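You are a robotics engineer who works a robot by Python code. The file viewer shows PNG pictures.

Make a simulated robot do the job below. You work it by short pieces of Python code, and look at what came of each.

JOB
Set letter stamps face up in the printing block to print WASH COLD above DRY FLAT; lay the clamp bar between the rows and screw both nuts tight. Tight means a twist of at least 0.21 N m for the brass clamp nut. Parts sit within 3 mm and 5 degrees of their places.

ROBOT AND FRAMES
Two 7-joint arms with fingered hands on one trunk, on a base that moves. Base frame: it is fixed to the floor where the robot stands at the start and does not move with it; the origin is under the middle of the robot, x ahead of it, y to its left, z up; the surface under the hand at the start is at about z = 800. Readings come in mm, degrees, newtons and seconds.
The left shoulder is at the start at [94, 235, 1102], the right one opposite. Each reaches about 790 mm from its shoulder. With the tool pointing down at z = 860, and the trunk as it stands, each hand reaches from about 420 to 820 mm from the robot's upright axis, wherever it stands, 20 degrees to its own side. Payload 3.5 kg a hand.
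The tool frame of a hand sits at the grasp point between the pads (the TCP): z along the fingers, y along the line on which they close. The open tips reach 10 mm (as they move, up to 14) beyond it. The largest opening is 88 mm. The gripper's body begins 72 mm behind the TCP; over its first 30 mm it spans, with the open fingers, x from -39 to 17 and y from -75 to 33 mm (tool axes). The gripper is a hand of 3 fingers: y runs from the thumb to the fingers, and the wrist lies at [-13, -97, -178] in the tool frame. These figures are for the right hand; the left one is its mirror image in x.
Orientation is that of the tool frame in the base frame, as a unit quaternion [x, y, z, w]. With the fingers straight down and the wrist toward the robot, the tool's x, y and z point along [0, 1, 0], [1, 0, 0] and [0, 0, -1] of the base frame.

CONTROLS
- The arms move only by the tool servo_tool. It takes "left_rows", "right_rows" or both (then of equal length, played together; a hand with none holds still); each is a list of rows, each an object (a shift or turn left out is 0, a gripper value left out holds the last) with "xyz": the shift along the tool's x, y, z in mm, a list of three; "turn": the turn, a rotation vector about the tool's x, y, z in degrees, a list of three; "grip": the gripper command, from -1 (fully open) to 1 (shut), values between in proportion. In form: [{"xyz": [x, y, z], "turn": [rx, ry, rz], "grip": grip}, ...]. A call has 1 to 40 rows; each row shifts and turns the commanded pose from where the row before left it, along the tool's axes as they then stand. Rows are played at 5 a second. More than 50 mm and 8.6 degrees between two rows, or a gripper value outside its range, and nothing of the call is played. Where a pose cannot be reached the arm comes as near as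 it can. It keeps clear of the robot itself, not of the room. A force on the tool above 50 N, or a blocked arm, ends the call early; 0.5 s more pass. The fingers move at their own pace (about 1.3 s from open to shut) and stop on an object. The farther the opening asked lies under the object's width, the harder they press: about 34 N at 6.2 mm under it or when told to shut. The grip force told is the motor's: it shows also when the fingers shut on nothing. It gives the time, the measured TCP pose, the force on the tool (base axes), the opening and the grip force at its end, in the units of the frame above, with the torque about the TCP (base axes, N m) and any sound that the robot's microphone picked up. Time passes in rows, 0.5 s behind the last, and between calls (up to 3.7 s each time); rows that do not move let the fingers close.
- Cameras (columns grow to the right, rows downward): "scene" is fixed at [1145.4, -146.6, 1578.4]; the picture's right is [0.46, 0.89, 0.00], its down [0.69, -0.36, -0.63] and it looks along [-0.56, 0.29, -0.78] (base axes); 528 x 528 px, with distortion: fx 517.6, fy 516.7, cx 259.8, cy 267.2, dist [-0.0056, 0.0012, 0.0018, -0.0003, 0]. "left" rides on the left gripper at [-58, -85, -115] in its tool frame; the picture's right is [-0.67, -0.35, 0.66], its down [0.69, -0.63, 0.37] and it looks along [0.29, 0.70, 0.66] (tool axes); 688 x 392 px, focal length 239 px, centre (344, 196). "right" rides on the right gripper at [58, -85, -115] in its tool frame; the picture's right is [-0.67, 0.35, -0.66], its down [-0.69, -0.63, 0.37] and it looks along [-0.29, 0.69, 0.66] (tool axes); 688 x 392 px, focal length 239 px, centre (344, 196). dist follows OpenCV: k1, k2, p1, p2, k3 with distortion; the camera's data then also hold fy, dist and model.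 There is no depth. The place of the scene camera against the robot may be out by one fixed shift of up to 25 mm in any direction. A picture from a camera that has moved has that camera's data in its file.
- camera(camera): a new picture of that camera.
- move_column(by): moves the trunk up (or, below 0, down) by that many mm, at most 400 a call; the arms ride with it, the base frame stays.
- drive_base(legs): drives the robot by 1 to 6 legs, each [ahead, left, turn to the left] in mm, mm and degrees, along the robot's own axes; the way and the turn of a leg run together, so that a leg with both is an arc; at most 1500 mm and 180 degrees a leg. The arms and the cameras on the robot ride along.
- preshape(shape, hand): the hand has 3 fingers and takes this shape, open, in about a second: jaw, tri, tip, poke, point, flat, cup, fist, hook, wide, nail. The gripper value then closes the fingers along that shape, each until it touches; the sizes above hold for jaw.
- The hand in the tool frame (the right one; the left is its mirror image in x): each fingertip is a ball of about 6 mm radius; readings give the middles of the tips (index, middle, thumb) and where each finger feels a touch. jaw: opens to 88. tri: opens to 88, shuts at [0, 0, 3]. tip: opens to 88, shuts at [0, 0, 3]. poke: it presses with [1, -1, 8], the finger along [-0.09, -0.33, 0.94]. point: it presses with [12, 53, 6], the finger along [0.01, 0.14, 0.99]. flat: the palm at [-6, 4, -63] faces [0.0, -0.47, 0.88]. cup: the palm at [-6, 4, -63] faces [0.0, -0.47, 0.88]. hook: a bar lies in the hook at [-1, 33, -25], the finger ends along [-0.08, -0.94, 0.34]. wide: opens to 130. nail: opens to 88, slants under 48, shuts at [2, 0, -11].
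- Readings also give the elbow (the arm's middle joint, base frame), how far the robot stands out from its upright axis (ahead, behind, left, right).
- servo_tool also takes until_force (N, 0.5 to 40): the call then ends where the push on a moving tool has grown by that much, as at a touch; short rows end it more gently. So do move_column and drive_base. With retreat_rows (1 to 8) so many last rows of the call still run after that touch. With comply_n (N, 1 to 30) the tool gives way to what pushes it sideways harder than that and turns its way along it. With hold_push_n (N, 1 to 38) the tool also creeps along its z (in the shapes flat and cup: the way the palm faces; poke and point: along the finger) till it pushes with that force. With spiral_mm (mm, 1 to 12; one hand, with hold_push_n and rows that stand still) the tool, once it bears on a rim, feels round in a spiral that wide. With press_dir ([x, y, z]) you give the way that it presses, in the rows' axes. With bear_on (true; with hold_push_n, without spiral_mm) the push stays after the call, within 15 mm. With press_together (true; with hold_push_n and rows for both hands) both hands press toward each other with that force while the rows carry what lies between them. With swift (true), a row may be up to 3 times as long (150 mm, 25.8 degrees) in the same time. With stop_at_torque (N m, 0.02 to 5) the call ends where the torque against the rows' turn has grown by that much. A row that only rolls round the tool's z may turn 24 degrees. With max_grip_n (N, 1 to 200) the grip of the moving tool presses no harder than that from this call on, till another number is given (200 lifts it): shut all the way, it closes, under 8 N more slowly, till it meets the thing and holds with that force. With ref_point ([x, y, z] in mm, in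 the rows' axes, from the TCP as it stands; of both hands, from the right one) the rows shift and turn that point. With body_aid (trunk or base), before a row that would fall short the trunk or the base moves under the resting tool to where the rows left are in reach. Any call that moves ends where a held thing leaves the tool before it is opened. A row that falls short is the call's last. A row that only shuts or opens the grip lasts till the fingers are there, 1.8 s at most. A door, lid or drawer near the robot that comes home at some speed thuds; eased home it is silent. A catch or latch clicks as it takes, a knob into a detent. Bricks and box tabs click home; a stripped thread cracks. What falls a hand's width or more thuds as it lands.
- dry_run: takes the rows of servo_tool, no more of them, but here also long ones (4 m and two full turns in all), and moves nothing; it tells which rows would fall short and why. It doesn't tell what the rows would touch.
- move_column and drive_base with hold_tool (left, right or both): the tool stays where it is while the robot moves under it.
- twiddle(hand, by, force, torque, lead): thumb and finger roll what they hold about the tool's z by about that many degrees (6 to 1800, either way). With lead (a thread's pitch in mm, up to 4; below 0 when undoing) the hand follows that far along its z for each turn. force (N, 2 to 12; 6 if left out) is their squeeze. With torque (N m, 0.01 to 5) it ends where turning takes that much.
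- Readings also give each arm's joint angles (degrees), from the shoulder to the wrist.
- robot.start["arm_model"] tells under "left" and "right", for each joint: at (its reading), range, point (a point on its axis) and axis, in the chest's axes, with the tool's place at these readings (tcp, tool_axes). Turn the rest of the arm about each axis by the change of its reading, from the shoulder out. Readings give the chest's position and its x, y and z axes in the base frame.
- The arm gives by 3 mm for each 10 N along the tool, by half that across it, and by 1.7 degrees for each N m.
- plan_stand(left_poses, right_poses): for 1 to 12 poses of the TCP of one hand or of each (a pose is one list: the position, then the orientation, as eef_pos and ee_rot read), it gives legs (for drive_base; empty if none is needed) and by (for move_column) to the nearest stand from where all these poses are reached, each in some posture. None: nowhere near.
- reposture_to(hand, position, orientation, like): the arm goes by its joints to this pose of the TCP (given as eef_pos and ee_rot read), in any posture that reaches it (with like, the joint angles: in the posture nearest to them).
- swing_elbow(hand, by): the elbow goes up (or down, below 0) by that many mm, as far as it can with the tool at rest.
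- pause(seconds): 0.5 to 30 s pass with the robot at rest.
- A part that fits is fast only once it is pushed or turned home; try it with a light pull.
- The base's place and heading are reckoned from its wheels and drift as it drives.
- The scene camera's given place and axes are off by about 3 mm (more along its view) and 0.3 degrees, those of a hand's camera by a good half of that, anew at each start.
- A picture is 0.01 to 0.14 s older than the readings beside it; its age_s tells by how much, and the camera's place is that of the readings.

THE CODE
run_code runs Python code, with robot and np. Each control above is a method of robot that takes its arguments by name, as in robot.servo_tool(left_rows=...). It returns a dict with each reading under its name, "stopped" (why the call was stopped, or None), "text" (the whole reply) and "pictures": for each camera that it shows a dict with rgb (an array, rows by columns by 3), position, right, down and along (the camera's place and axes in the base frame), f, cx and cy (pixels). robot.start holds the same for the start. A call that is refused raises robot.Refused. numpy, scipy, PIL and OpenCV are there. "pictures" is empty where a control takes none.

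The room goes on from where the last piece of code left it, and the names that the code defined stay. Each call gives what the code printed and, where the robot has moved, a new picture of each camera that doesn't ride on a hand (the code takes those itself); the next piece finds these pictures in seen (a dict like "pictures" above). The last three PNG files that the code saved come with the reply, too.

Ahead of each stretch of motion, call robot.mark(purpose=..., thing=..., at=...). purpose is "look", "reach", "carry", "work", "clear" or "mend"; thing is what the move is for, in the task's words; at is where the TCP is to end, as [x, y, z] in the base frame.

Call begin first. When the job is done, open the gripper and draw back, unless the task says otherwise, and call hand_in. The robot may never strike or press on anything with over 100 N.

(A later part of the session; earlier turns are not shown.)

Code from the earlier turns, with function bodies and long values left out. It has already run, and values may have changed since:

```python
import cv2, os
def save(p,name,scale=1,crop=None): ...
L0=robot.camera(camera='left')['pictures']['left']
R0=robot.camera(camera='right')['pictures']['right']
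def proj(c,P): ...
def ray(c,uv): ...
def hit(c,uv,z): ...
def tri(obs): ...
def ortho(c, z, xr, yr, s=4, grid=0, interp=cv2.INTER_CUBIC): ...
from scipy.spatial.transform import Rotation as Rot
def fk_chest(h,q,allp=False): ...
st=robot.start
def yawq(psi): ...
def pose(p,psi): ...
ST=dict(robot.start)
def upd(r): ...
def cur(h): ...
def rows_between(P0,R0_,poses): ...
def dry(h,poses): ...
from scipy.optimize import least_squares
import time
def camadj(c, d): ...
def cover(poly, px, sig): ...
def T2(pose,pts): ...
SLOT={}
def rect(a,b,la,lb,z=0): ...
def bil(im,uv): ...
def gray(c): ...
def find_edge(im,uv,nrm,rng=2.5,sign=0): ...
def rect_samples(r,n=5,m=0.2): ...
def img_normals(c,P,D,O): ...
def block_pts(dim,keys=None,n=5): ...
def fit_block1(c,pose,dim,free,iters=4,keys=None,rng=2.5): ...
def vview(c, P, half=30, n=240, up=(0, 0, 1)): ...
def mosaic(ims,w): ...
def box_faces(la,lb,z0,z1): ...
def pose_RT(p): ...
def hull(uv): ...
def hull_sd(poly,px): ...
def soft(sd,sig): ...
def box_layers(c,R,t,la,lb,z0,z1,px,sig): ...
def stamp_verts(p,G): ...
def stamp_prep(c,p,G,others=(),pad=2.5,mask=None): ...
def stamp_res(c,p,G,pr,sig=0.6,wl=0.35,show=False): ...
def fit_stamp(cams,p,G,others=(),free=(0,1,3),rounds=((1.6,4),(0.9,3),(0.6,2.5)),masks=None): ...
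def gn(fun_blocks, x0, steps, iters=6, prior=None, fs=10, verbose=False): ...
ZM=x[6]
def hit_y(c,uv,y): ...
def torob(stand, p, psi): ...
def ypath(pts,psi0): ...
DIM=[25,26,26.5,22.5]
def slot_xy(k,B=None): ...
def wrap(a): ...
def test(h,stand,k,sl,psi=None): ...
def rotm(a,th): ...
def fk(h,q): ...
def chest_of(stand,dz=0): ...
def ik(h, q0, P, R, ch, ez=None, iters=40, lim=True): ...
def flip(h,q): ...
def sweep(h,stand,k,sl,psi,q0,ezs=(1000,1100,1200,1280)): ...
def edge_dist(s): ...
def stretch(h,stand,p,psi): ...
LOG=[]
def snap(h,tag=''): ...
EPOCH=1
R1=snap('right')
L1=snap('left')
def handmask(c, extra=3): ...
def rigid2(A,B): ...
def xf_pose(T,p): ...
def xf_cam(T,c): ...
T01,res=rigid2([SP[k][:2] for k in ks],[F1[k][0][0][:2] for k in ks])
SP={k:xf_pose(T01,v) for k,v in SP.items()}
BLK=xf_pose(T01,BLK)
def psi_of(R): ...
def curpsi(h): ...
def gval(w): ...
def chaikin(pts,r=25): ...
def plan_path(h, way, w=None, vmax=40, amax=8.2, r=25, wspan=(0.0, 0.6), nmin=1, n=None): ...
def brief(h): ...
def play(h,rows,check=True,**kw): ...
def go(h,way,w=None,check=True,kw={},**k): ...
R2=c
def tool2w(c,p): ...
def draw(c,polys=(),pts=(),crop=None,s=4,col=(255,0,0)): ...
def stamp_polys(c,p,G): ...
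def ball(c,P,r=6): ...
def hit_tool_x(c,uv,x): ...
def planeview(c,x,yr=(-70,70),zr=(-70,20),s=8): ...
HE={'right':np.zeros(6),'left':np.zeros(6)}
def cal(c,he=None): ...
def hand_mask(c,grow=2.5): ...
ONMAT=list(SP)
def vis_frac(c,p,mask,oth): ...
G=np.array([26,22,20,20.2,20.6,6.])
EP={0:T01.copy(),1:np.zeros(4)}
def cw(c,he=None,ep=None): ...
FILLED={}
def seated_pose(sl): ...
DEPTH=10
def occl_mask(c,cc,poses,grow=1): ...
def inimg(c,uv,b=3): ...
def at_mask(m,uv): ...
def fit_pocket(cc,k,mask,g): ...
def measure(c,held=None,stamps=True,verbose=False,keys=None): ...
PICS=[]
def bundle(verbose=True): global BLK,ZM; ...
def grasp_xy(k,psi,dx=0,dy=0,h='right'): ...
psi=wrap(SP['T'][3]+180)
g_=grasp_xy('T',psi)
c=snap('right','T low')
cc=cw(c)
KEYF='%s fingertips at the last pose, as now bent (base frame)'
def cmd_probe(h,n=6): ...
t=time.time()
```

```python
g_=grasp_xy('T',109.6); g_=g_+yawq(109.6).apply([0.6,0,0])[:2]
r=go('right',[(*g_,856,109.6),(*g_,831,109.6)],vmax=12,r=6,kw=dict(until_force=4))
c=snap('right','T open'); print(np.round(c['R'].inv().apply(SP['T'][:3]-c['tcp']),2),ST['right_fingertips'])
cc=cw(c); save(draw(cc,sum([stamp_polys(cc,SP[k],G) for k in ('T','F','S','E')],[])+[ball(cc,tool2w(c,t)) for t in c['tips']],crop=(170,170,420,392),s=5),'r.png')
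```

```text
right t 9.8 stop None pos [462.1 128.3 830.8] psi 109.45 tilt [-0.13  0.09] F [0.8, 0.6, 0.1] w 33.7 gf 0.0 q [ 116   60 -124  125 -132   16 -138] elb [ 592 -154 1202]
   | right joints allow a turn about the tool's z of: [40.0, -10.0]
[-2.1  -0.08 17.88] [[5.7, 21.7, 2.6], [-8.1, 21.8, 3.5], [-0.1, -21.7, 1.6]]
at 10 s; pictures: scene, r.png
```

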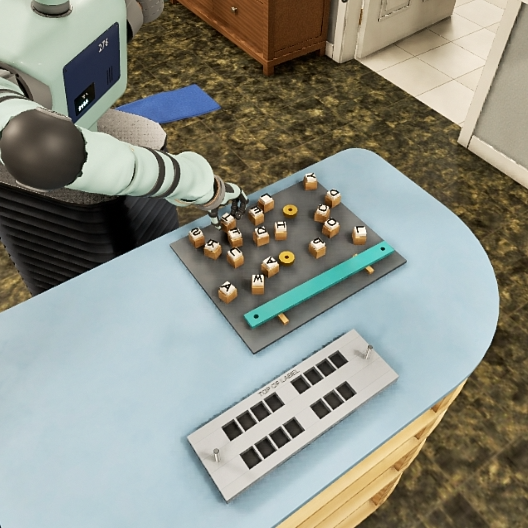

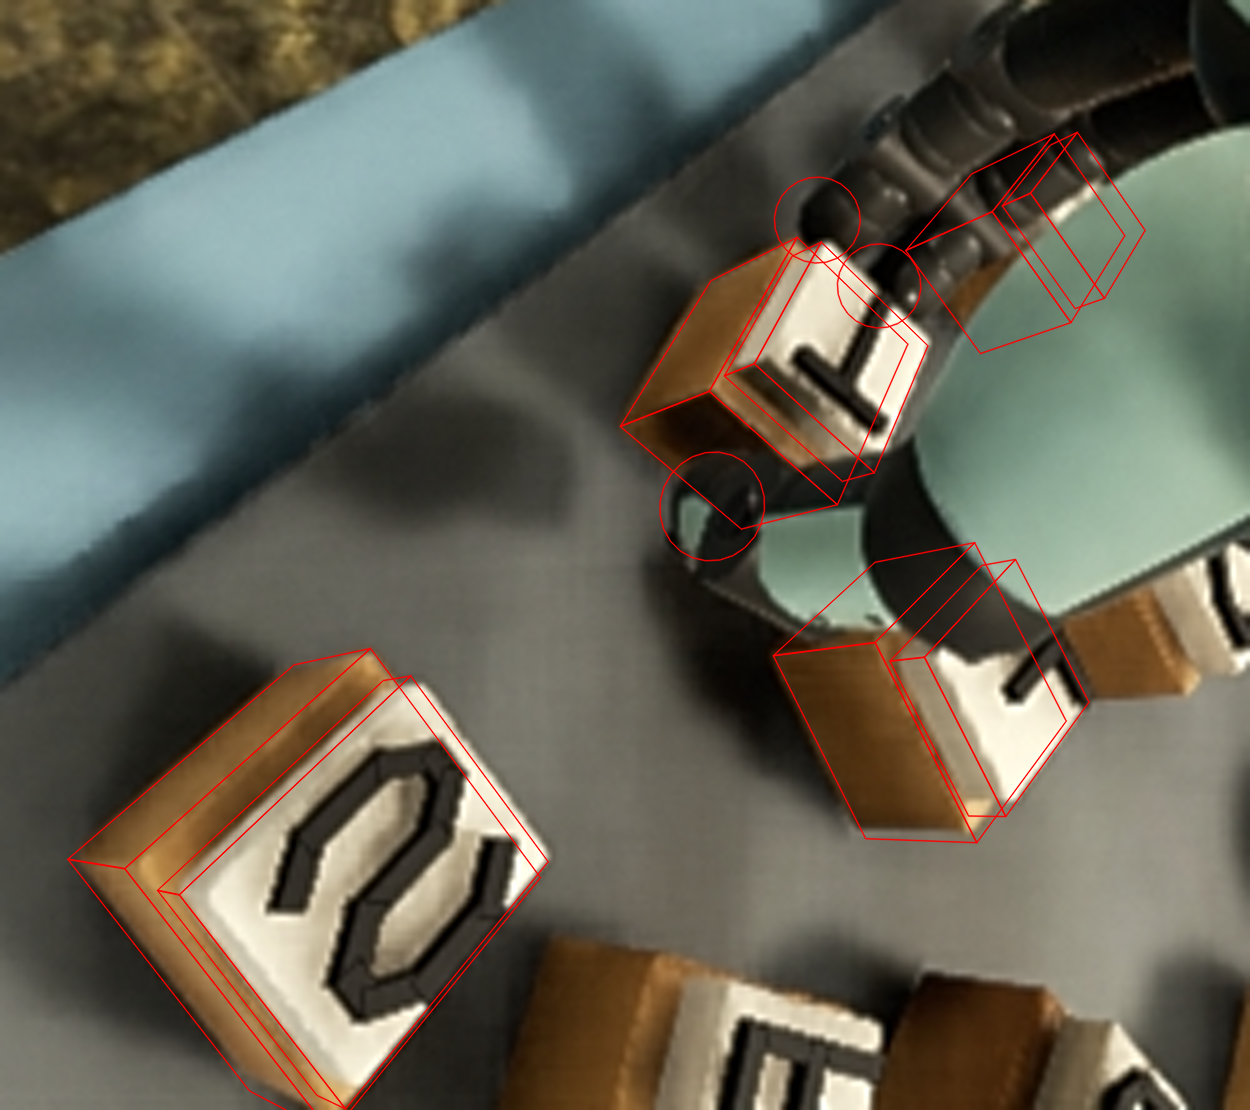

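```python
measure(c,verbose=True); PICS.append(c); bundle(3); Ropen=c
r=play('right',[{'grip':1}],check=False,max_grip_n=15); print(ST['right_fingertips']); print([l for l in r['text'].split('\n') if 'touch' in l])
c=snap('right','T shut')
cc=cw(c); save(draw(cc,sum([stamp_polys(cc,SP[k],G) for k in ('T','F','S')],[])+[ball(cc,tool2w(c,t)) for t in c['tips']],crop=(170,170,420,392),s=5),'r.png')
```

```text
S [-0.37  0.49  0.42] 7.9 142
HE r [-1.9  -0.03 -0.82  0.02  0.03 -0.15] l [-1.51  1.61  0.77  0.02 -0.04  0.05] ZM 812.98 BLK [863.78  51.04 823.01   6.39] DIM [25.07 25.89 26.5  22.5 ]
   right T hover 6 rms 0.83 [-0.17 -0.02 -0.13 -0.04  0.05  0.01]
   right T low 2 rms 0.75 [ 0.02  0.32 -0.02  0.03  0.01  0.04]
   right T open 1 rms 0.40 [ 0.13 -0.18 -0.   -0.02 -0.02 -0.01]
right t 10.9 stop None pos [462.2 128.3 831. ] psi 109.45 tilt [-0.13  0.09] F [0.0, 0.0, 0.3] w 23.8 gf 14.7 q [ 116   60 -124  125 -132   16 -138] elb [ 592 -154 1202]
   | left_mean force: [0.31, -0.08, -0.06] | right_mean force: [0.15, -0.21, 0.16] | right_touch: [[4.6, 13.5, 3.4], [-9.2, 12.6, 3.6], [0.7, -12.7, 1.8]] | right joints allow a turn about the tool's z of: [40.0, -10.0]
[[4.5, 17.3, 3.2], [-8.9, 17.1, 2.3], [-0.2, -16.8, 0.8]]
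['right_touch: [[4.6, 13.5, 3.4], [-9.2, 12.6, 3.6], [0.7, -12.7, 1.8]]']
at 11 s; pictures: scene, r.png
```

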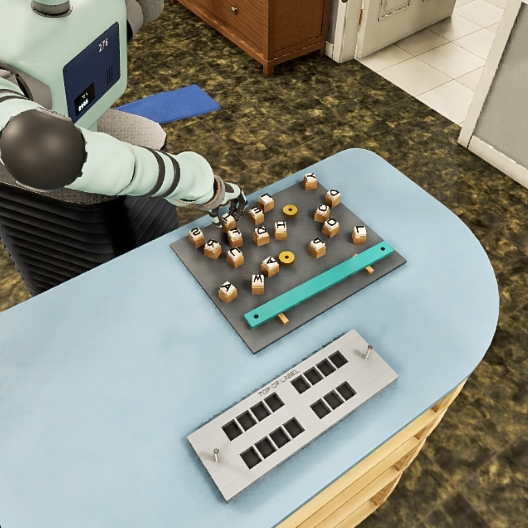

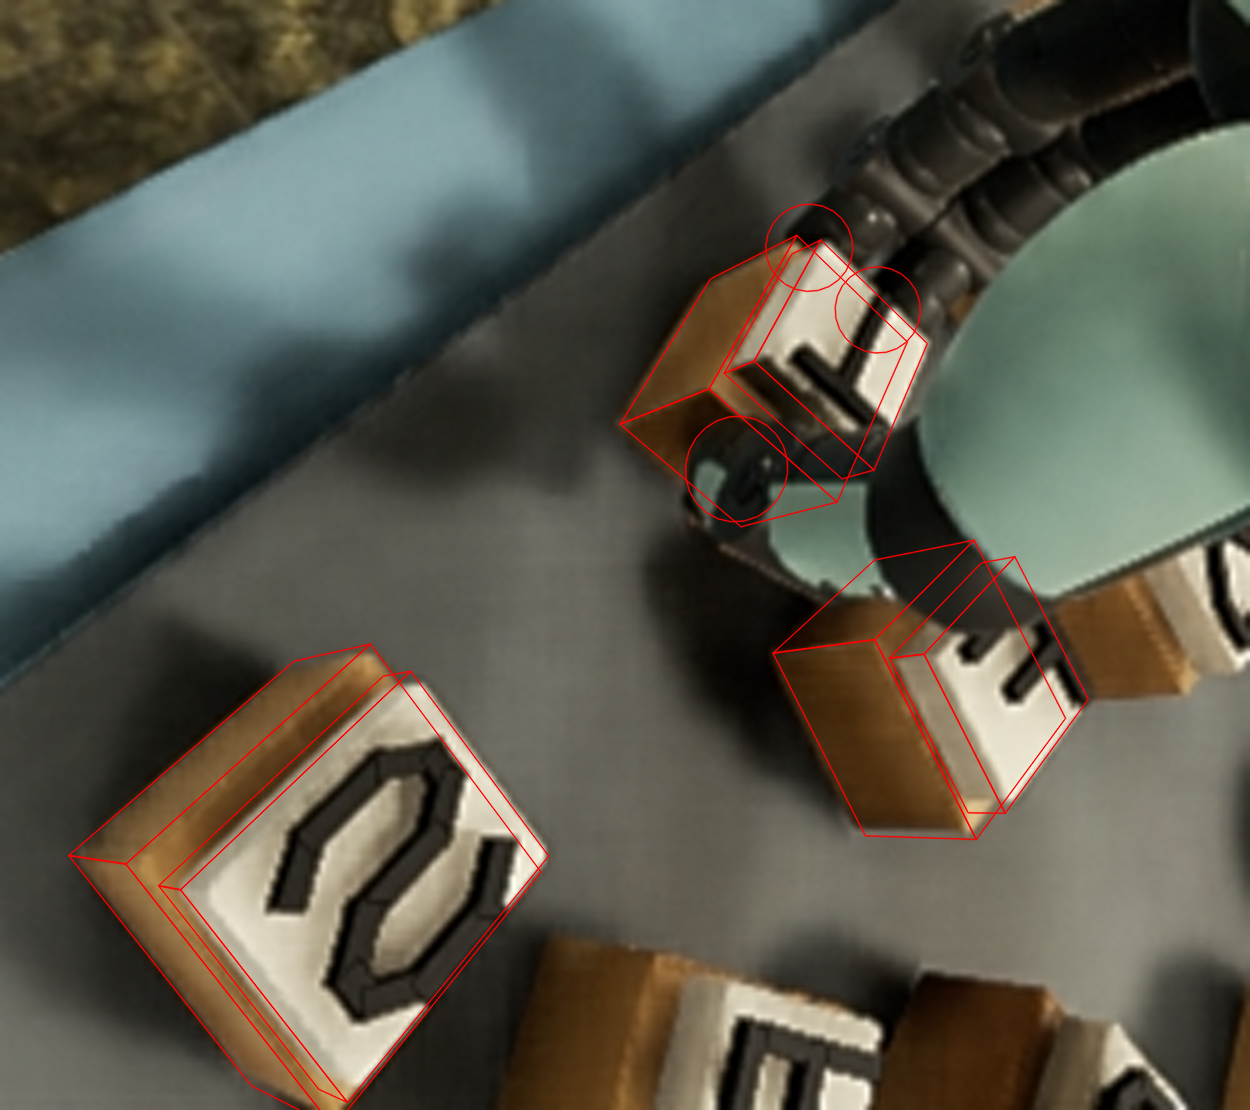

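```python
def cmd_off(h,n=5): return cmd_probe(h,n).mean(0)
def go(h,way,w=None,check=True,kw={},usecmd=None,**k):
    P,R=cur(h); way=[np.array(a,float) for a in way]; tgt=way[-1].copy()
    if usecmd is None: usecmd=np.linalg.norm(way[-1][:2]-P[:2])>30
    off=cmd_off(h)
    if usecmd: way=[a-np.r_[off,0] for a in way]
    r=play(h,plan_path(h,way,w,**k),check,**kw)
    print('   cmd-meas before',np.round(off,2),'err',np.round(np.r_[cur(h)[0],curpsi(h)]-tgt,2)); return r
HELD={'right':None,'left':None}
def take(h,k):
    P,R=cur(h); HELD[h]=dict(k=k,p=R.inv().apply(SP[k][:3]-P),R=R.inv()*Rot.from_euler('z',SP[k][3],degrees=True)); ONMAT.remove(k)
def held_pose(h,c=None):
    P,R=cur(h) if c is None else (c['tcp'],c['R']); H=HELD[h]; Rw=R*H['R']; yaw=np.degrees(np.arctan2(*Rw.apply([1,0,0])[1::-1]))
    rv=np.degrees((Rot.from_euler('z',-yaw,degrees=True)*Rw).as_rotvec()); return np.r_[P+R.apply(H['p']),yaw,rv[:2]]
take('right','T'); P,R=cur('right')
def place_xy(h,sl,psi): return slot_xy(sl)-yawq(psi).apply(HELD[h]['p'])[:2]
psi=BLK[3]; t_=place_xy('right','b7',psi)
robot.mark(purpose='carry',thing='letter stamp T',at=[float(t_[0]),float(t_[1]),833])
r=go('right',[(P[0],P[1],890,curpsi('right')),(*t_,885,psi),(*t_,868,psi)],r=22)
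c=snap('right','T over b7'); save(c,'l.png',2)
cc=cw(c); save(draw(cc,stamp_polys(cc,held_pose('right'),G)+[T2(BLK,rect(SLOT[k][0]*DIM[0],SLOT[k][1]*DIM[1],27,23)) for k in SLOT],crop=(150,150,420,392),s=5),'r.png')
```

```text
right t 15.2 stop None pos [897.2 -32.7 869.3] psi 6.65 tilt [0.16 0.01] F [0.0, -0.7, -0.1] w 21.4 gf 14.7 q [ 106   73 -122   70 -109   44 -125] elb [ 602 -225 1176]
   | right_touch: [[5.2, 13.2, 2.5], [-8.9, 13.5, 3.3], [0.1, -13.7, 2.2]] | right joints allow a turn about the tool's z of: [70.0, -20.0]
   cmd-meas before [ 0.15  0.09 -0.48] err [-1.4   1.6   1.3   0.26]
at 15 s; pictures: scene, l.png, r.png
```

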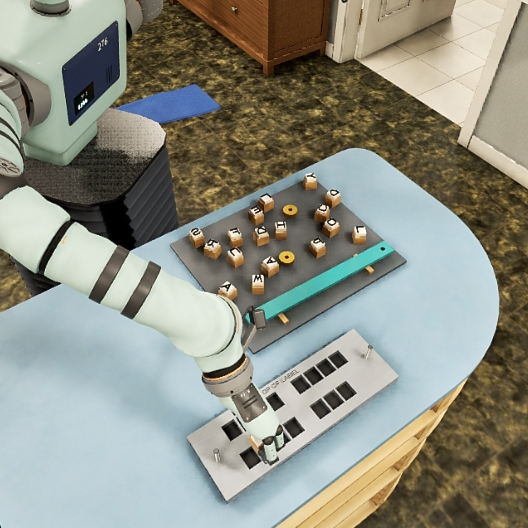

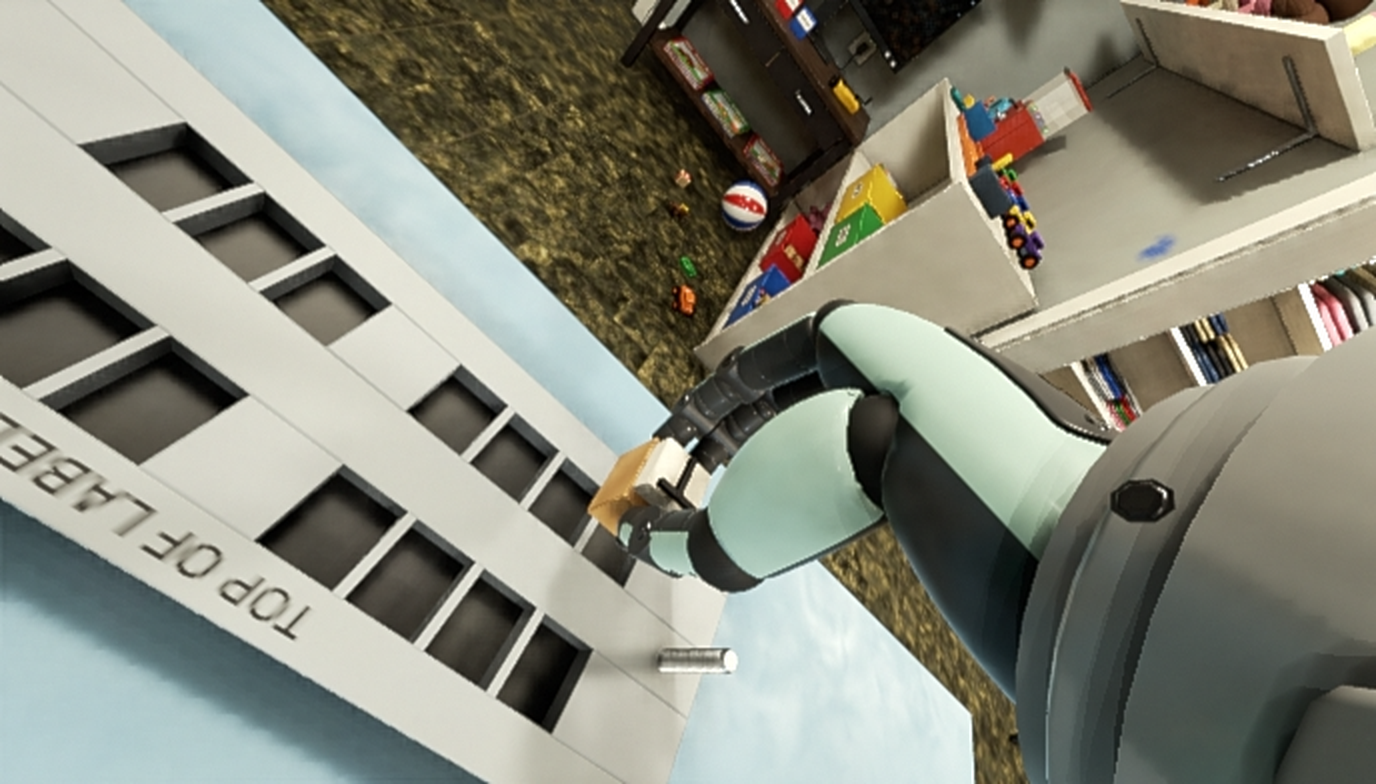

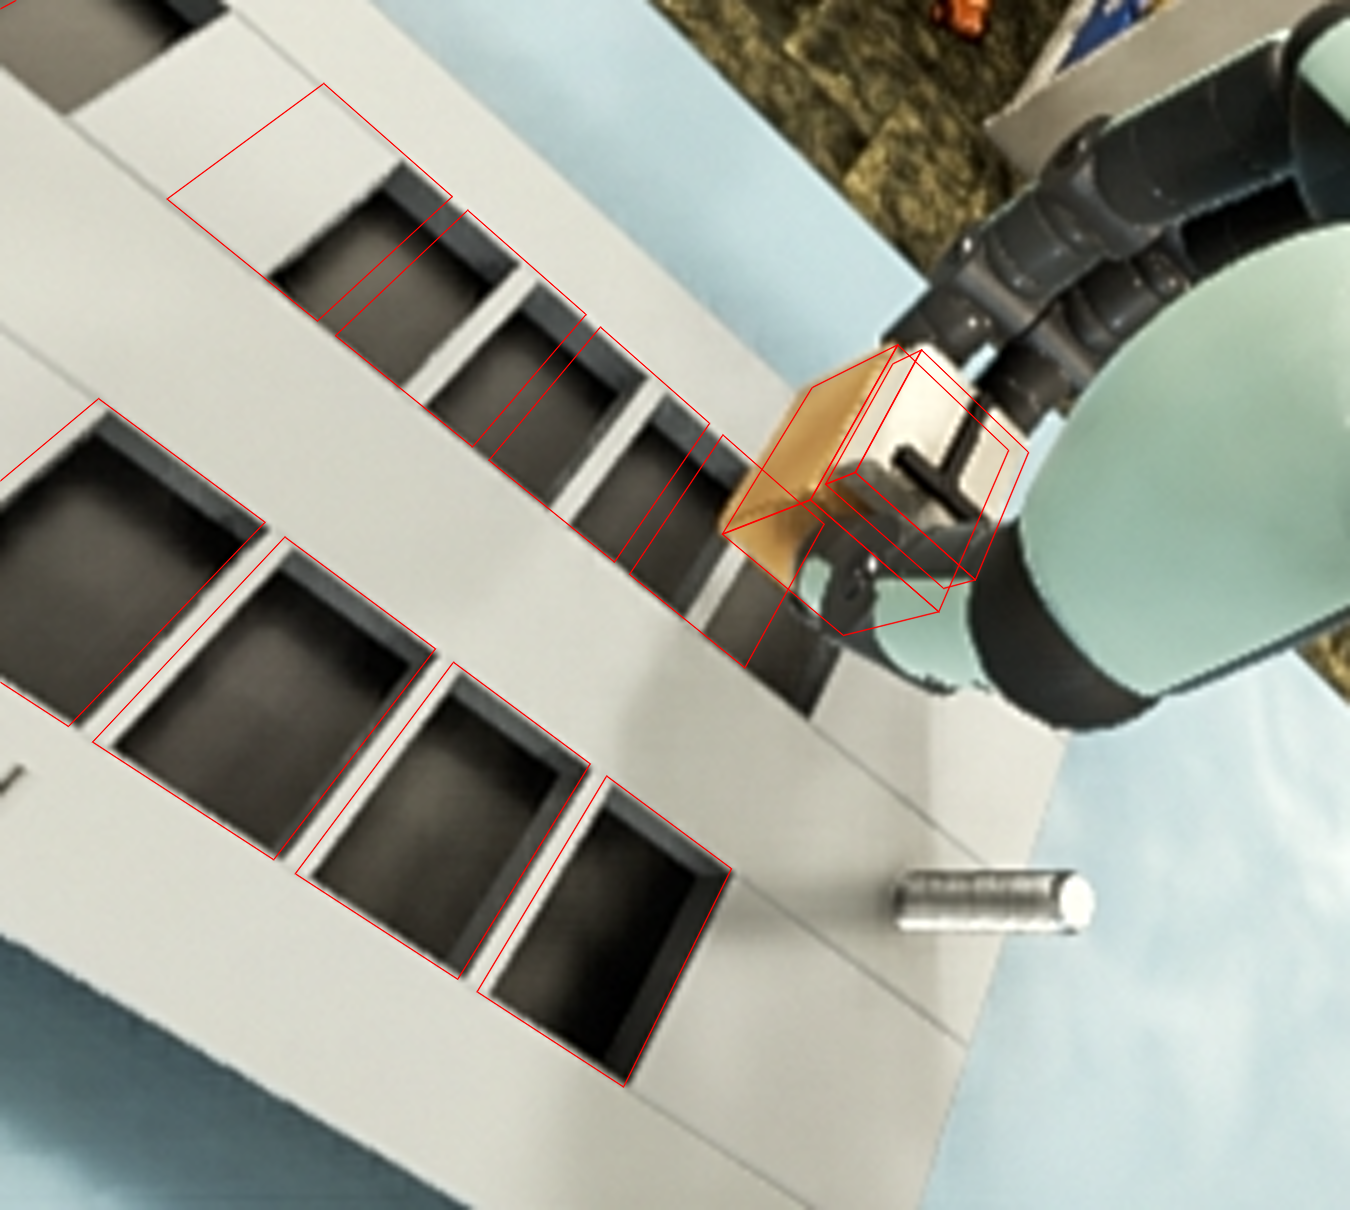

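```python
for i,ch in enumerate('DRY FLAT'):
    if ch!=' ': SLOT['b%d'%i]=(1,3-i,ch)
print(ST['right_fingertips'])
def remeasure_pockets(c_):
    old=[o for o in c_['obs'] if o[0]=='s']; measure(c_,stamps=False); c_['obs']=old+c_['obs']
for c_ in (L0,R0,R1): remeasure_pockets(c_)
BLK[1]-=1
measure(c,held=held_pose('right'),stamps=False,verbose=True); PICS.append(c); bundle(8)
measure(c,held=held_pose('right'),stamps=False,verbose=True); bundle(8)
```

```text
[[4.7, 15.6, 2.0], [-8.9, 17.1, 2.3], [-0.2, -16.8, 0.8]]
   t3 [ 0.21 -0.59] [26.39 22.43] 176
   t5 [ 0.19 -0.36] [26.36 22.2 ] 168
   t6 [ 0.17 -0.27] [26.31 22.24] 169
   t7 [ 0.13 -0.13] [26.26 22.2 ] 175
   t8 [ 0.13 -0.03] [26.32 22.22] 184
   b0 [-0.31 -0.79] [26.31 22.44] 213
   b1 [-0.35 -0.72] [26.34 22.39] 201
   b2 [-0.39 -0.64] [26.4  22.42] 192
   b4 [-0.42 -0.42] [26.25 21.73] 185
   b5 [-0.44 -0.26] [26.23 22.16] 186
HE r [-1.41  0.14 -0.81  0.05  0.04 -0.06] l [-1.05  1.98  0.76  0.04 -0.02  0.11] ZM 812.41 BLK [864.16  50.28 821.9    6.28] DIM [24.94 25.96 26.5  22.5 ]
   left start 33 rms 0.63 [ 0.08 -0.03 -0.05  0.01  0.01 -0.02]
   right start 24 rms 0.47 [-0.08  0.03  0.07 -0.01 -0.02  0.04]
   left  5 rms 0.58 [-0.   -0.01  0.02 -0.01 -0.01  0.  ]
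   right  23 rms 0.96 [ 0.06 -0.19  0.12 -0.05 -0.03 -0.06]
   right T hover 6 rms 0.85 [-0.19  0.01 -0.16 -0.04  0.05  0.01]
   right T low 2 rms 0.83 [ 0.01  0.32 -0.05  0.02  0.02  0.03]
   right T open 1 rms 0.40 [ 0.1  -0.2  -0.02 -0.03 -0.01 -0.01]
   right T over b7 10 rms 0.20 [ 0.01  0.08  0.06  0.   -0.   -0.01]
   t3 [-0.04 -0.13] [26.56 22.58] 178
   t5 [-0.03 -0.09] [26.52 22.35] 169
   t6 [-0.03 -0.1 ] [26.48 22.38] 170
   t7 [-0.05 -0.06] [26.42 22.35] 176
   t8 [-0.03 -0.04] [26.48 22.36] 185
   b0 [-0.04 -0.08] [26.47 22.58] 214
   b1 [-0.07 -0.1 ] [26.5  22.54] 202
   b2 [-0.09 -0.11] [26.56 22.56] 194
   b4 [-0.08 -0.08] [26.41 21.85] 186
   b5 [-0.08 -0.  ] [26.39 22.31] 187
HE r [-1.41  0.14 -0.81  0.05  0.04 -0.06] l [-1.05  1.98  0.76  0.04 -0.02  0.11] ZM 812.41 BLK [864.16  50.28 821.9    6.28] DIM [24.94 25.96 26.5  22.5 ]
   left start 33 rms 0.63 [ 0.08 -0.03 -0.05  0.01  0.01 -0.02]
   right start 24 rms 0.47 [-0.08  0.03  0.07 -0.01 -0.02  0.04]
   left  5 rms 0.58 [-0.   -0.01  0.02 -0.01 -0.01  0.  ]
   right  23 rms 0.96 [ 0.06 -0.19  0.12 -0.05 -0.03 -0.06]
   right T hover 6 rms 0.85 [-0.19  0.01 -0.16 -0.04  0.05  0.01]
   right T low 2 rms 0.83 [ 0.01  0.32 -0.05  0.02  0.02  0.03]
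   right T open 1 rms 0.40 [ 0.1  -0.2  -0.02 -0.03 -0.01 -0.01]
   right T over b7 10 rms 0.19 [ 0.01  0.08  0.06  0.   -0.   -0.01]
at 15 s; pictures: none, as the robot has not moved
```

```python
def thumb_mask(c,grow=1):
    c2=dict(c); c2['tips']=np.array([[0,200,0.],[0,200,0.],c['tips'][2]]); H,W=c['rgb'].shape[:2]; m=np.zeros((H,W),np.uint8); t=c['tips'][2]
    ch=[t,t+[0,-7,-13],t+[0,-12,-27],np.array([0,-33,-36])]; rr=[6.3,7.5,9,11]
    for j in range(3):
        pts=np.concatenate([proj(c,ball(c,tool2w(c,ch[j+a]),rr[j+a])) for a in (0,1)]); cv2.fillConvexPoly(m,np.round(hull(pts)).astype(np.int32),1)
    poly=np.array([(430,190),(385,205),(362,230),(352,255),(345,285),(445,268)])
    if c['hand']=='left': poly[:,0]=688-poly[:,0]
    cv2.fillPoly(m,[poly],1)
    return cv2.dilate(m,np.ones((2*grow+1,)*2,np.uint8))>0
def body_edges(cc,p,n=12):
    # silhouette edges of the wooden body below the shoulder, and shoulder edges on the flush sides
    R,t=pose_RT(p); F=box_faces(G[0],G[1],0,G[2]); vis=[(R@nn)@(cc['position']-(R@f[0]+t))>0 for f,nn in F[:4]]; E=[]
    for i in range(4):
        if not vis[i]: continue
        f,nn=F[i]; E.append((f[0],f[1],np.array([0,0,-1.]),'b'))
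        d=(f[1]-f[0])/np.linalg.norm(f[1]-f[0])
        if not vis[(i-1)%4]: E.append((f[0],f[3],-d,'v'))
        if not vis[(i+1)%4]: E.append((f[1],f[2],d,'v'))
        if abs(nn[1])>.5:
            a=np.array([-G[3]/2+1,np.sign(nn[1])*G[4]/2,G[2]]); b=a*[-1,1,1]; E.append((a,b,np.array([0,0,1.]),'t'))
    P=[];D=[];O=[];K=[]
    for a,b,o,kk in E:
        for s in np.linspace(.1,.9,n): P.append(a+(b-a)*s); D.append((b-a)/np.linalg.norm(b-a)); O.append(o); K.append(kk)
    return np.array(P),np.array(D),np.array(O),np.array(K)
def fit_held(c,h,update=True,sig=(1.5,1.5,0.3,1.0,1.0,1.0)):
    cc=cw(c); p0=held_pose(h,c); p=p0.copy(); I=c['rgb'].astype(np.float32); ch=I[...,0]-I[...,2]; m=thumb_mask(c)
    for it in range(3):
        R,t=pose_RT(p); P,D,O,K=body_edges(cc,p); uv,n=img_normals(cc,P@R.T+t,D@R.T,O@R.T)
        off,mg,ok=find_edge(ch,uv,n,3 if it==0 else 1.6,-1); ok&=(mg>12)&~at_mask(m,uv); tgt=uv+off[:,None]*n; w=np.where(K=='t',0.5,1.)
        def f(x):
            q=p0+x; R,t=pose_RT(q); return np.r_[(np.sum((proj(cc,P@R.T+t)-tgt)*n,1)*w)[ok]/0.5,x/np.array(sig)]
        s=least_squares(f,p-p0,loss='soft_l1',f_scale=1.); p=p0+s.x
    res=s.fun[:-6]*0.5
    if update:
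        R,t=pose_RT(p); HELD[h]['p']=c['R'].inv().apply(t-c['tcp']); HELD[h]['R']=c['R'].inv()*Rot.from_matrix(R)
    print('held: change',np.round(p-p0,2),'n',ok.sum(),'rms %.2f'%np.std(res),'in tool',np.round(HELD[h]['p'],2),'yaw-psi %.2f'%wrap(p[3]-psi_of(c['R'])),'tilt',np.round(p[4:],2))
    return p,tgt[ok]
def show_held(c,h,name='r.png',pts=None,s=8,keys=None):
    cc=cw(c); u=proj(cc,held_pose(h,c)[:3]).astype(int); crop=(u[0]-70,u[1]-60,u[0]+70,u[1]+60)
    im=draw(cc,stamp_polys(cc,held_pose(h,c),G)+[T2(BLK,rect(SLOT[k][0]*DIM[0],SLOT[k][1]*DIM[1],26.8,22.8)) for k in SLOT if k not in FILLED and np.linalg.norm(slot_xy(k)-c['tcp'][:2])<60],crop=crop,s=s)
    if pts is not None:
        for q in pts: cv2.circle(im,tuple(int(v) for v in (q-crop[:2]+.5)*s),2,(0,255,0),-1)
    save(im,name)
p,pts=fit_held(c,'right'); show_held(c,'right',pts=pts)
```

```text
held: change [-0.46  1.56 -0.06 -1.72 -1.36 -0.41] n 44 rms 0.24 in tool [-0.33 -0.32 18.07] yaw-psi 178.39 tilt [-1.26 -0.38]
at 15 s; pictures: r.png
```

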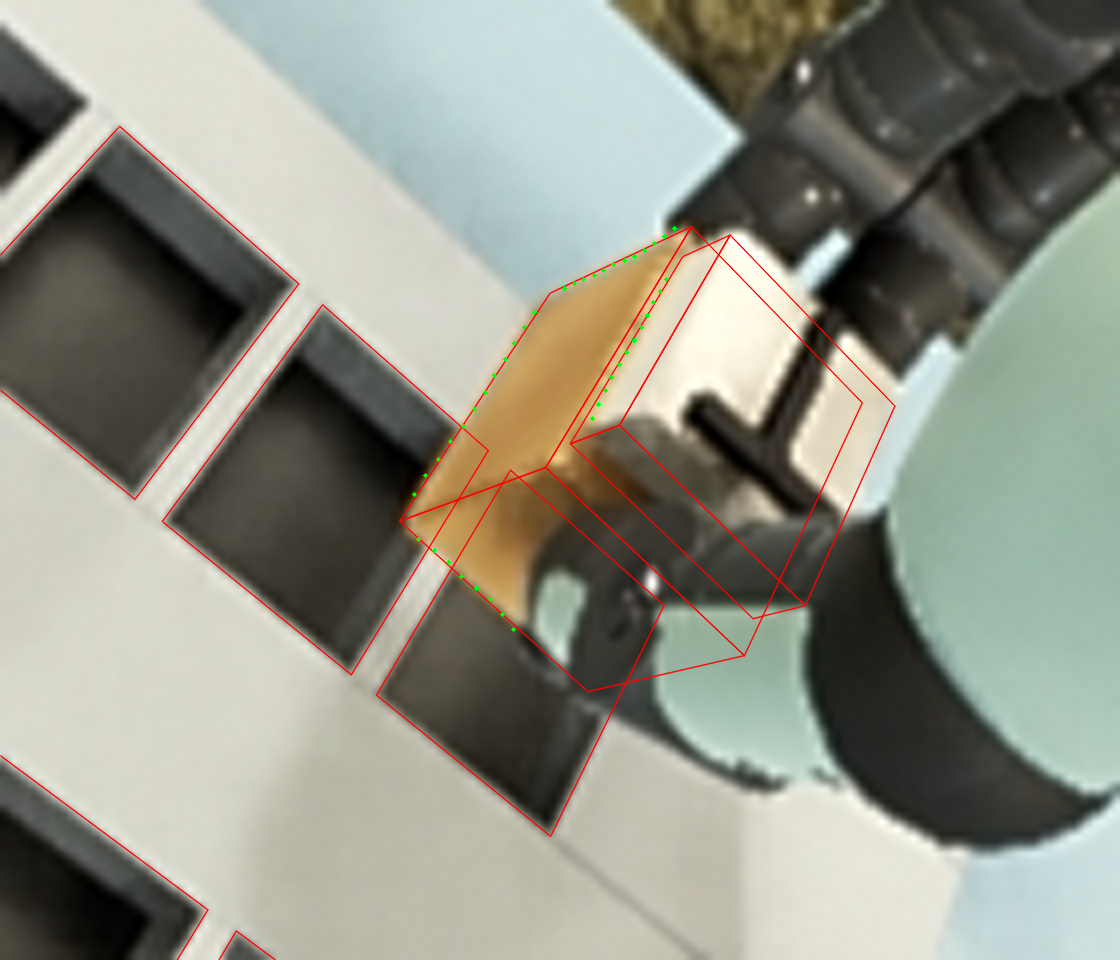

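```python
import matplotlib; matplotlib.use('Agg'); import matplotlib.pyplot as plt
fig,ax=plt.subplots(3,4,figsize=(16,10))
cT=c; cS=[l for l in LOG if l['tag']=='T shut'][0]
for row,(c_,p_) in enumerate(((Ropen,SP['T']),(cS,SP['T']),(cT,held_pose('right',cT)))):
    cc=cw(c_); R,t=pose_RT(p_); P,D,O,K=body_edges(cc,p_); uv,n=img_normals(cc,P@R.T+t,D@R.T,O@R.T); m=thumb_mask(c_); ok=~at_mask(m,uv)
    tt=np.arange(-5,5.01,.25); pr=bil(c_['rgb'].astype(np.float32),uv[:,None]+tt[None,:,None]*n[:,None]); col=0
    for e in range(len(P)//12):
        s=slice(12*e,12*e+12)
        if ok[s].sum()<3 or col>3: continue
        a=pr[s][ok[s]]
        if row==2 and col in (1,2) : a=a[:4] if col==2 else a
        a=a.mean(0); ax[row,col].plot(tt,a.mean(1),'k',tt,a[:,0]-a[:,2],'r'); ax[row,col].grid(); ax[row,col].set_title(K[12*e]+str(np.round(P[s].mean(0)))); col+=1
plt.savefig('s.png',dpi=80); plt.close()
```

```text
Traceback (most recent call last):
  File "code35", line 2, in <module>
    import matplotlib; matplotlib.use('Agg'); import matplotlib.pyplot as plt
    ^^^^^^^^^^^^^^^^^
ModuleNotFoundError: No module named 'matplotlib'
at 15 s; pictures: none, as the robot has not moved
```

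```python
np.set_printoptions(linewidth=200,suppress=True)
cT=c; cS=[l for l in LOG if l['tag']=='T shut'][0]
for row,(c_,p_) in enumerate(((Ropen,SP['T']),(cS,SP['T']),(cT,held_pose('right',cT)))):
    cc=cw(c_); R,t=pose_RT(p_); P,D,O,K=body_edges(cc,p_); uv,n=img_normals(cc,P@R.T+t,D@R.T,O@R.T); m=thumb_mask(c_); ok=~at_mask(m,uv)
    tt=np.arange(-4,4.01,.5); pr=bil(c_['rgb'].astype(np.float32),uv[:,None]+tt[None,:,None]*n[:,None]); print(c_['tag'])
    for e in range(len(P)//12):
        s=slice(12*e,12*e+12)
        if ok[s].sum()<3: continue
        a=pr[s][ok[s]]
        for a in ([a[:4],a[-4:]] if row==2 and K[12*e]=='b' else [a]):
            a=a.mean(0); print(' ',K[12*e],np.round(P[s].mean(0)),'lum',np.round(a.mean(1)).astype(int),'\n                      ch ',np.round(a[:,0]-a[:,2]).astype(int))
ims=[]
for c_ in (Ropen,cS,cT): ims.append(cv2.resize(c_['rgb'][205:285,280:370],None,fx=5,fy=5,interpolation=cv2.INTER_NEAREST))
save(np.concatenate(ims,1),'s.png')
```

```text
T open
  b [  0. -11.   0.] lum [59 60 60 60 60 62 64 67 65 55 39 28 25 27 30 31 33] 
                      ch  [67 68 67 67 67 66 63 59 52 43 33 23 16 10  7  6  6]
  v [-13. -11.  10.] lum [94 92 92 92 94 96 94 82 60 42 35 36 39 40 41 41 41] 
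                      ch  [75 78 80 80 78 74 67 57 44 33 23 15 11  9  8  8  8]
  t [  0. -10.  20.] lum [ 75  75  75  76  81  87  91  92 100 126 156 170 169 166 162 158 154] 
                      ch  [76 77 79 80 80 79 76 70 63 55 48 43 40 38 37 37 37]
  b [13.  0.  0.] lum [28 31 35 38 40 42 44 46 48 52 55 58 60 61 62 64 67] 
                      ch  [42 45 48 51 52 52 50 46 39 31 22 16 11  9  8  8  8]
T shut
  b [  0. -11.   0.] lum [59 58 58 58 59 59 61 63 60 47 30 20 18 21 24 25 27] 
                      ch  [60 60 59 59 59 57 55 51 45 36 27 19 13  8  6  5  5]
  v [-13. -11.  10.] lum [81 81 82 85 89 88 75 52 35 28 29 32 34 34 34 35 35] 
                      ch  [69 71 72 71 68 61 51 40 30 20 14 10  8  7  7  7  7]
  t [  0. -10.  20.] lum [ 70  70  70  71  73  75  78  80  86 108 137 153 154 150 147 144 141] 
                      ch  [68 69 71 72 73 72 70 65 58 50 43 38 34 33 32 31 31]
  b [13.  0.  0.] lum [37 37 37 36 37 39 41 43 46 47 46 44 44 47 50 52 54] 
                      ch  [38 40 42 44 45 47 47 46 42 35 28 20 14 11  9  8  8]
T over b7
  b [  0. -11.   0.] lum [146 149 151 153 154 152 151 152 161 179 196 203 204 204 206 206 206] 
                      ch  [106 105 105 104 102  98  90  78  63  48  32  20  13  10   9   9  10]
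  b [  0. -11.   0.] lum [126 126 128 131 138 148 156 144 105  59  31  23  26  32  34  36  38] 
                      ch  [108 108 108 107 105 101  92  80  64  46  28  15   7   4   2   1   1]
  v [-13. -11.  10.] lum [163 160 156 154 153 155 159 168 181 190 193 194 197 201 204 206 206] 
                      ch  [ 94  97  98  98  95  87  74  56  35  15  -2 -13 -19 -23 -24 -24 -25]
  t [  0. -10.  20.] lum [139 137 135 137 145 158 169 175 181 195 208 214 214 210 205 200 198] 
                      ch  [107 109 110 110 109 105  98  88  76  63  51  42  36  33  31  30  30]
  b [13.  0.  0.] lum [138 141 144 146 150 154 157 158 155 149 144 138 139 141 138 137 136] 
                      ch  [110 110 109 108 104  97  87  72  57  41  28  20  15  12  12  12  12]
  b [13.  0.  0.] lum [132 132 130 136 147 157 156 137 105  82  77  80  83  84  84  83  83] 
                      ch  [69 75 79 83 85 82 75 65 51 39 29 22 18 16 16 16 17]
at 15 s; pictures: s.png
```

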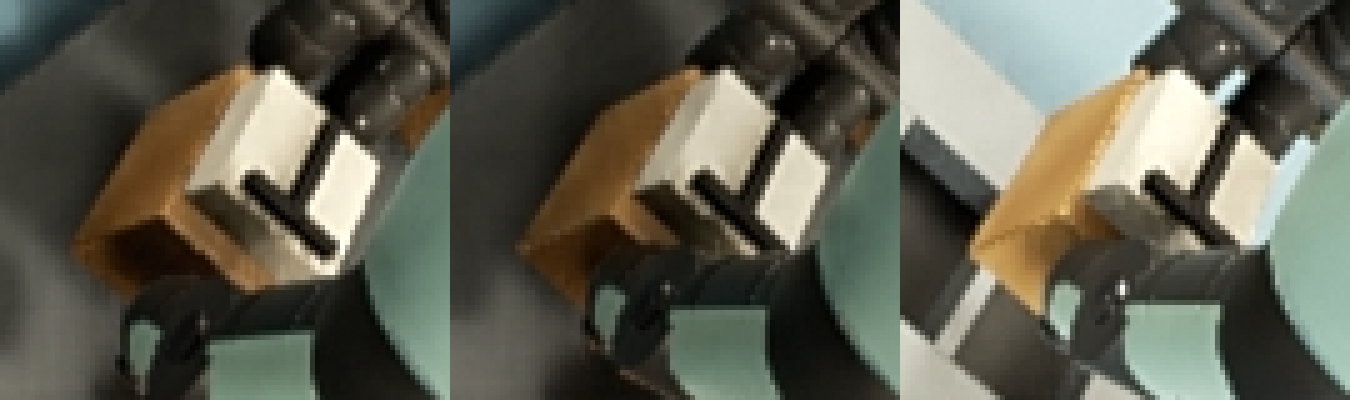

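```python
def local_block(c,h):
    # block pose as this very picture shows it (x,y,yaw), z fixed
    cc=cw(c); m=hand_mask(c)|occl_mask(c,cc,[held_pose(h,c)] if HELD[h] else [],3)|occl_mask(c,cc,[seated_pose(s) for s in FILLED],2); g=gray(c)
    keys=[k for k in SLOT if k not in FILLED]; p=np.r_[BLK,DIM[0],DIM[1],26.5,22.4]; p0=p.copy(); free=[0,1,3,6,7]
    for it in range(3):
        P,D,O=block_pts(p[4:],keys,7); z=[0,0,0,p[3]]; Pw=T2(p,P); front=(Pw-cc['position'])@cc['along']>30
        uv,n=img_normals(cc,Pw,T2(z,D),T2(z,O)); uv[~front]=-100; off,mg,ok=find_edge(g,uv,n,2.5 if it==0 else 1.5,1); ok&=(mg>20)&inimg(cc,uv)&~at_mask(m,uv)&front
        tgt=uv+off[:,None]*n; w=1/(1+(np.linalg.norm(Pw[:,:2]-c['tcp'][:2],axis=1)/90)**2)
        def f(x):
            q=p.copy(); q[free]=x; return np.r_[(np.sum((proj(cc,T2(q,block_pts(q[4:],keys,7)[0]))-tgt)*n,1)*w)[ok],(x-p0[free])*[.1,.1,5,2,2]]
        s=least_squares(f,p[free],loss='soft_l1',f_scale=0.2); p[free]=s.x
    print('block: change',np.round((p-p0)[free],2),'n',ok.sum(),'rms %.2f'%np.std(s.fun))
    return p[:4]
def aim(h,sl,c,B=None,yawgain=0.7):
    # TCP x,y,psi that put the held stamp's foot on the pocket
    B=BLK if B is None else B; p=held_pose(h,c); dy=(B[3]-p[3]+90)%180-90; psi=curpsi(h)+dy*yawgain
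    off=Rot.from_euler('z',dy*yawgain,degrees=True).apply(p[:3]-c['tcp'])
    print('foot - pocket',np.round(p[:2]-slot_xy(sl,B),2),'yaw err %.2f'%-dy,'foot over rim %.1f'%(p[2]-B[2]))
    return np.r_[slot_xy(sl,B)-off[:2],B[2]-off[2],psi]
B=local_block(c,'right'); a=aim('right','b7',c,B,0.6); print(a)
r=go('right',[(a[0],a[1],a[2]+3,a[3])],vmax=15)
c=snap('right','T rim'); p,pts=fit_held(c,'right'); B=local_block(c,'right'); a=aim('right','b7',c,B); show_held(c,'right',pts=pts)
```

```text
block: change [-0.06 -0.05  0.02 -0.03 -0.03] n 333 rms 0.10
foot - pocket [-3.32 17.19] yaw err -1.26 foot over rim 29.3
[900.51094962 -49.88396693 839.97336757   7.40140806]
right t 16.5 stop None pos [900.7 -50.  844.4] psi 7.13 tilt [0. 0.] F [-0.3, 0.6, 0.4] w 21.4 gf 14.8 q [ 102   73 -122   69 -109   40 -124] elb [ 608 -233 1160]
   | right_touch: [[5.2, 13.6, 3.0], [-8.2, 11.9, 2.9], [-0.4, -13.2, 1.4]] | right joints allow a turn about the tool's z of: [70.0, -20.0]
   cmd-meas before [ 1.53 -0.69 -0.78] err [ 0.19 -0.12  1.43 -0.27]
held: change [-1.91 -0.24 -0.09  0.08 -0.37 -1.24] n 43 rms 0.26 in tool [-0.32 -2.24 18.16] yaw-psi 178.47 tilt [-1.63 -1.78]
block: change [-0.41 -0.68 -0.07  0.09  0.06] n 293 rms 0.18
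foot - pocket [-1.26  0.33] yaw err -0.58 foot over rim 4.3
at 16 s; pictures: scene, r.png
```

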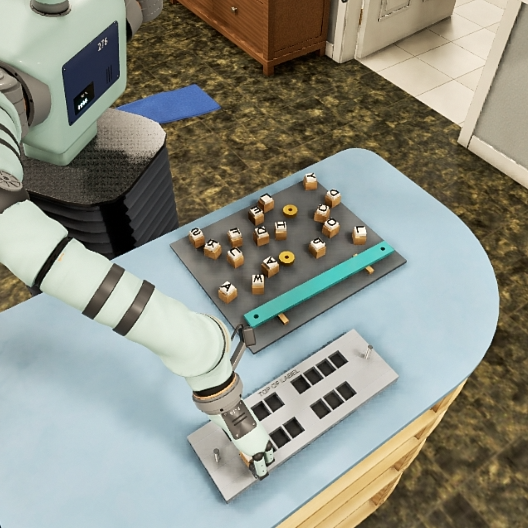

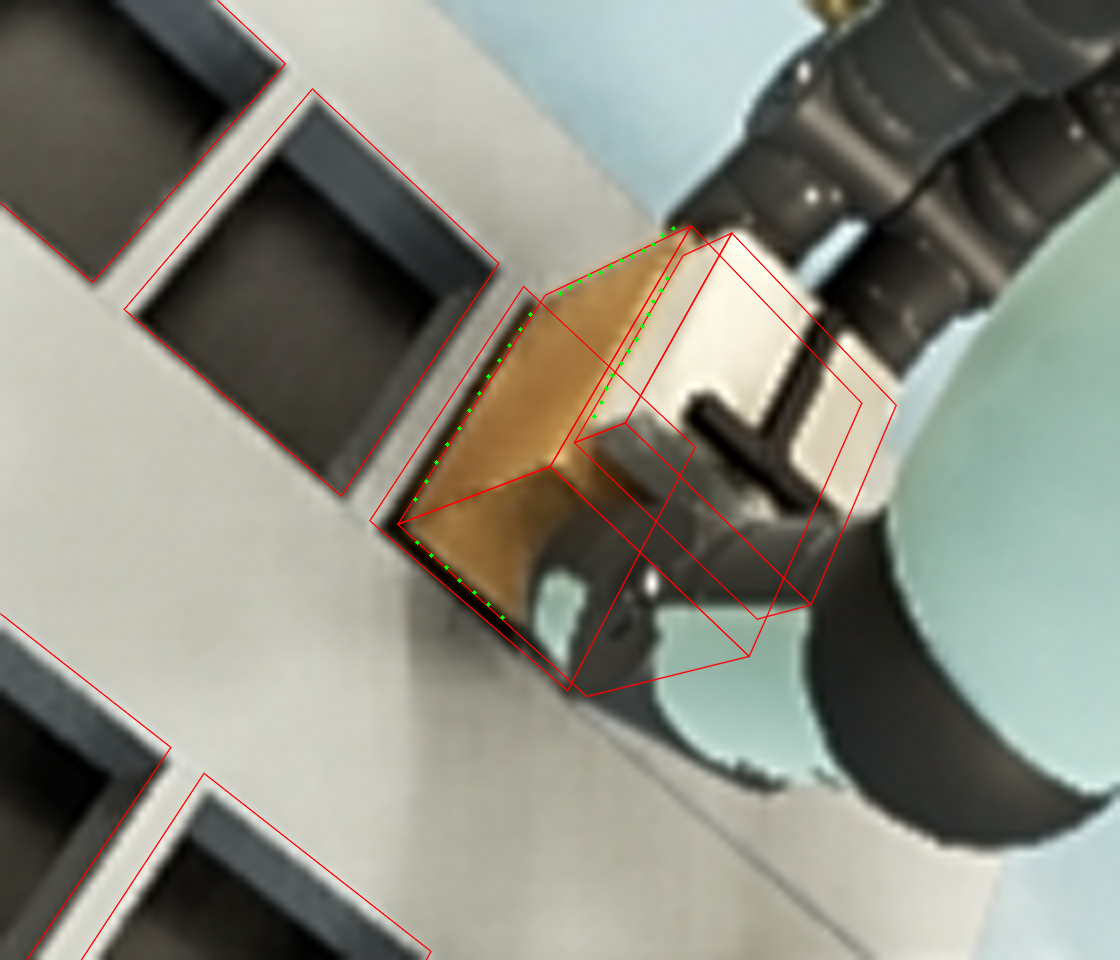

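```python
for l in LOG:
    M=np.stack([l['right'],l['down'],l['along']],1); print(l['hand'],l['tag'],np.round(l['R'].inv().apply(l['position']-l['tcp']),2),np.round(np.degrees((l['R'].inv()*Rot.from_matrix(M)).as_rotvec()),2))
for l in (L0,R0):
    M=np.stack([l['right'],l['down'],l['along']],1); print(l['hand'],l['tag'],np.round(l['R'].inv().apply(l['position']-l['tcp']),2),np.round(np.degrees((l['R'].inv()*Rot.from_matrix(M)).as_rotvec()),2))
r=robot.camera(camera='right'); print(r)if 0 else print(r['pictures']['right']['position'],c['position'],r['pictures']['right']['age_s'])
print(np.round(cmd_probe('right',10),2))
```

```text
right  [  57.59  -83.92 -114.8 ] [-41.5   46.92 130.66]
left  [ -60.35  -84.35 -115.66] [ -41.52  -46.77 -130.72]
right T hover [  57.8   -86.09 -115.46] [-41.5   46.92 130.76]
right T low [  58.02  -84.87 -116.34] [-41.49  46.87 130.98]
right T open [  58.11  -84.16 -116.3 ] [-41.64  46.82 130.63]
right T shut [  58.15  -84.26 -116.2 ] [-41.66  46.84 130.62]
right T over b7 [  59.15  -83.18 -117.25] [-41.49  46.69 130.95]
right T rim [  58.95  -84.53 -115.8 ] [-41.71  46.86 130.86]
left start [ -59.24  -83.95 -114.6 ] [ -41.63  -46.83 -130.85]
right start [  58.88  -84.51 -116.16] [-41.56  46.93 130.64]
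[809.5  -2.  960.2] [809.5  -2.  960.2] 0.031
[[ 1.6  -0.3  -2.4 ]
 [ 1.13 -0.79 -2.1 ]
 [ 0.95 -0.52 -2.6 ]]
at 16 s; pictures: scene
```

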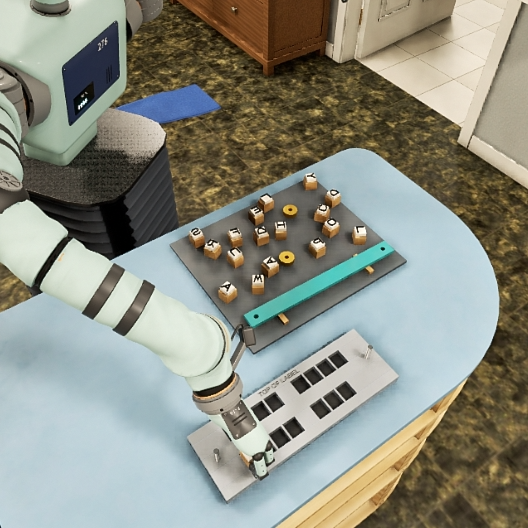

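```python
def cam_on_block(c,h,rot=True,verbose=True,size=(26.5,22.4)):
    cc=cw(c); m=hand_mask(c)|occl_mask(c,cc,[held_pose(h,c)] if HELD[h] else [],3)|occl_mask(c,cc,[seated_pose(s) for s in FILLED],2); g=gray(c)
    keys=[k for k in SLOT if k not in FILLED]; x=np.zeros(8); z=[0,0,0,BLK[3]]
    for it in range(3):
        c2=camadj(cc,x[:6]); P,D,O=block_pts([DIM[0],DIM[1],size[0]+x[6],size[1]+x[7]],keys,7); Pw=T2(BLK,P); front=(Pw-c2['position'])@c2['along']>30
        uv,n=img_normals(c2,Pw,T2(z,D),T2(z,O)); uv[~front]=-100; off,mg,ok=find_edge(g,uv,n,3 if it==0 else 1.5,1); ok&=(mg>20)&inimg(c2,uv)&~at_mask(m,uv)&front
        tgt=uv+off[:,None]*n; Ow=T2(z,O); P0=T2(BLK,block_pts([DIM[0],DIM[1],*size],keys,7)[0]); isa=np.abs(O[:,0])>.5
        def f(x):
            Pw=P0+Ow*np.where(isa,x[6],x[7])[:,None]/2
            return np.r_[np.sum((proj(camadj(cc,x[:6]),Pw)-tgt)*n,1)[ok],x*np.array([.3,.3,.3]+[10 if rot else 1000]*3+[2,2])]
        s=least_squares(f,x,loss='soft_l1',f_scale=0.2); x=s.x
    if verbose: print('cam adj',np.round(x,2),'n',ok.sum(),'rms %.2f'%np.std(s.fun[:-8]))
    return x,ok.sum()
for c_ in (cT,c):
    for rot in (True,False): cam_on_block(c_,'right',rot)
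print(cT['position']-c['position'],cT['tcp']-c['tcp'])
```

```text
cam adj [-0.01  0.25  0.12 -0.05 -0.   -0.02  0.01  0.05] n 333 rms 0.16
cam adj [ 0.02  0.06  0.08 -0.   -0.   -0.    0.01  0.05] n 333 rms 0.17
cam adj [ 0.7   0.66 -0.64 -0.02  0.    0.06 -0.    0.09] n 292 rms 0.14
cam adj [ 0.68  0.68 -0.67 -0.    0.    0.    0.03  0.09] n 292 rms 0.17
[-2.1 18.4 26.1] [-3.5 17.3 24.9]
at 16 s; pictures: none, as the robot has not moved
```

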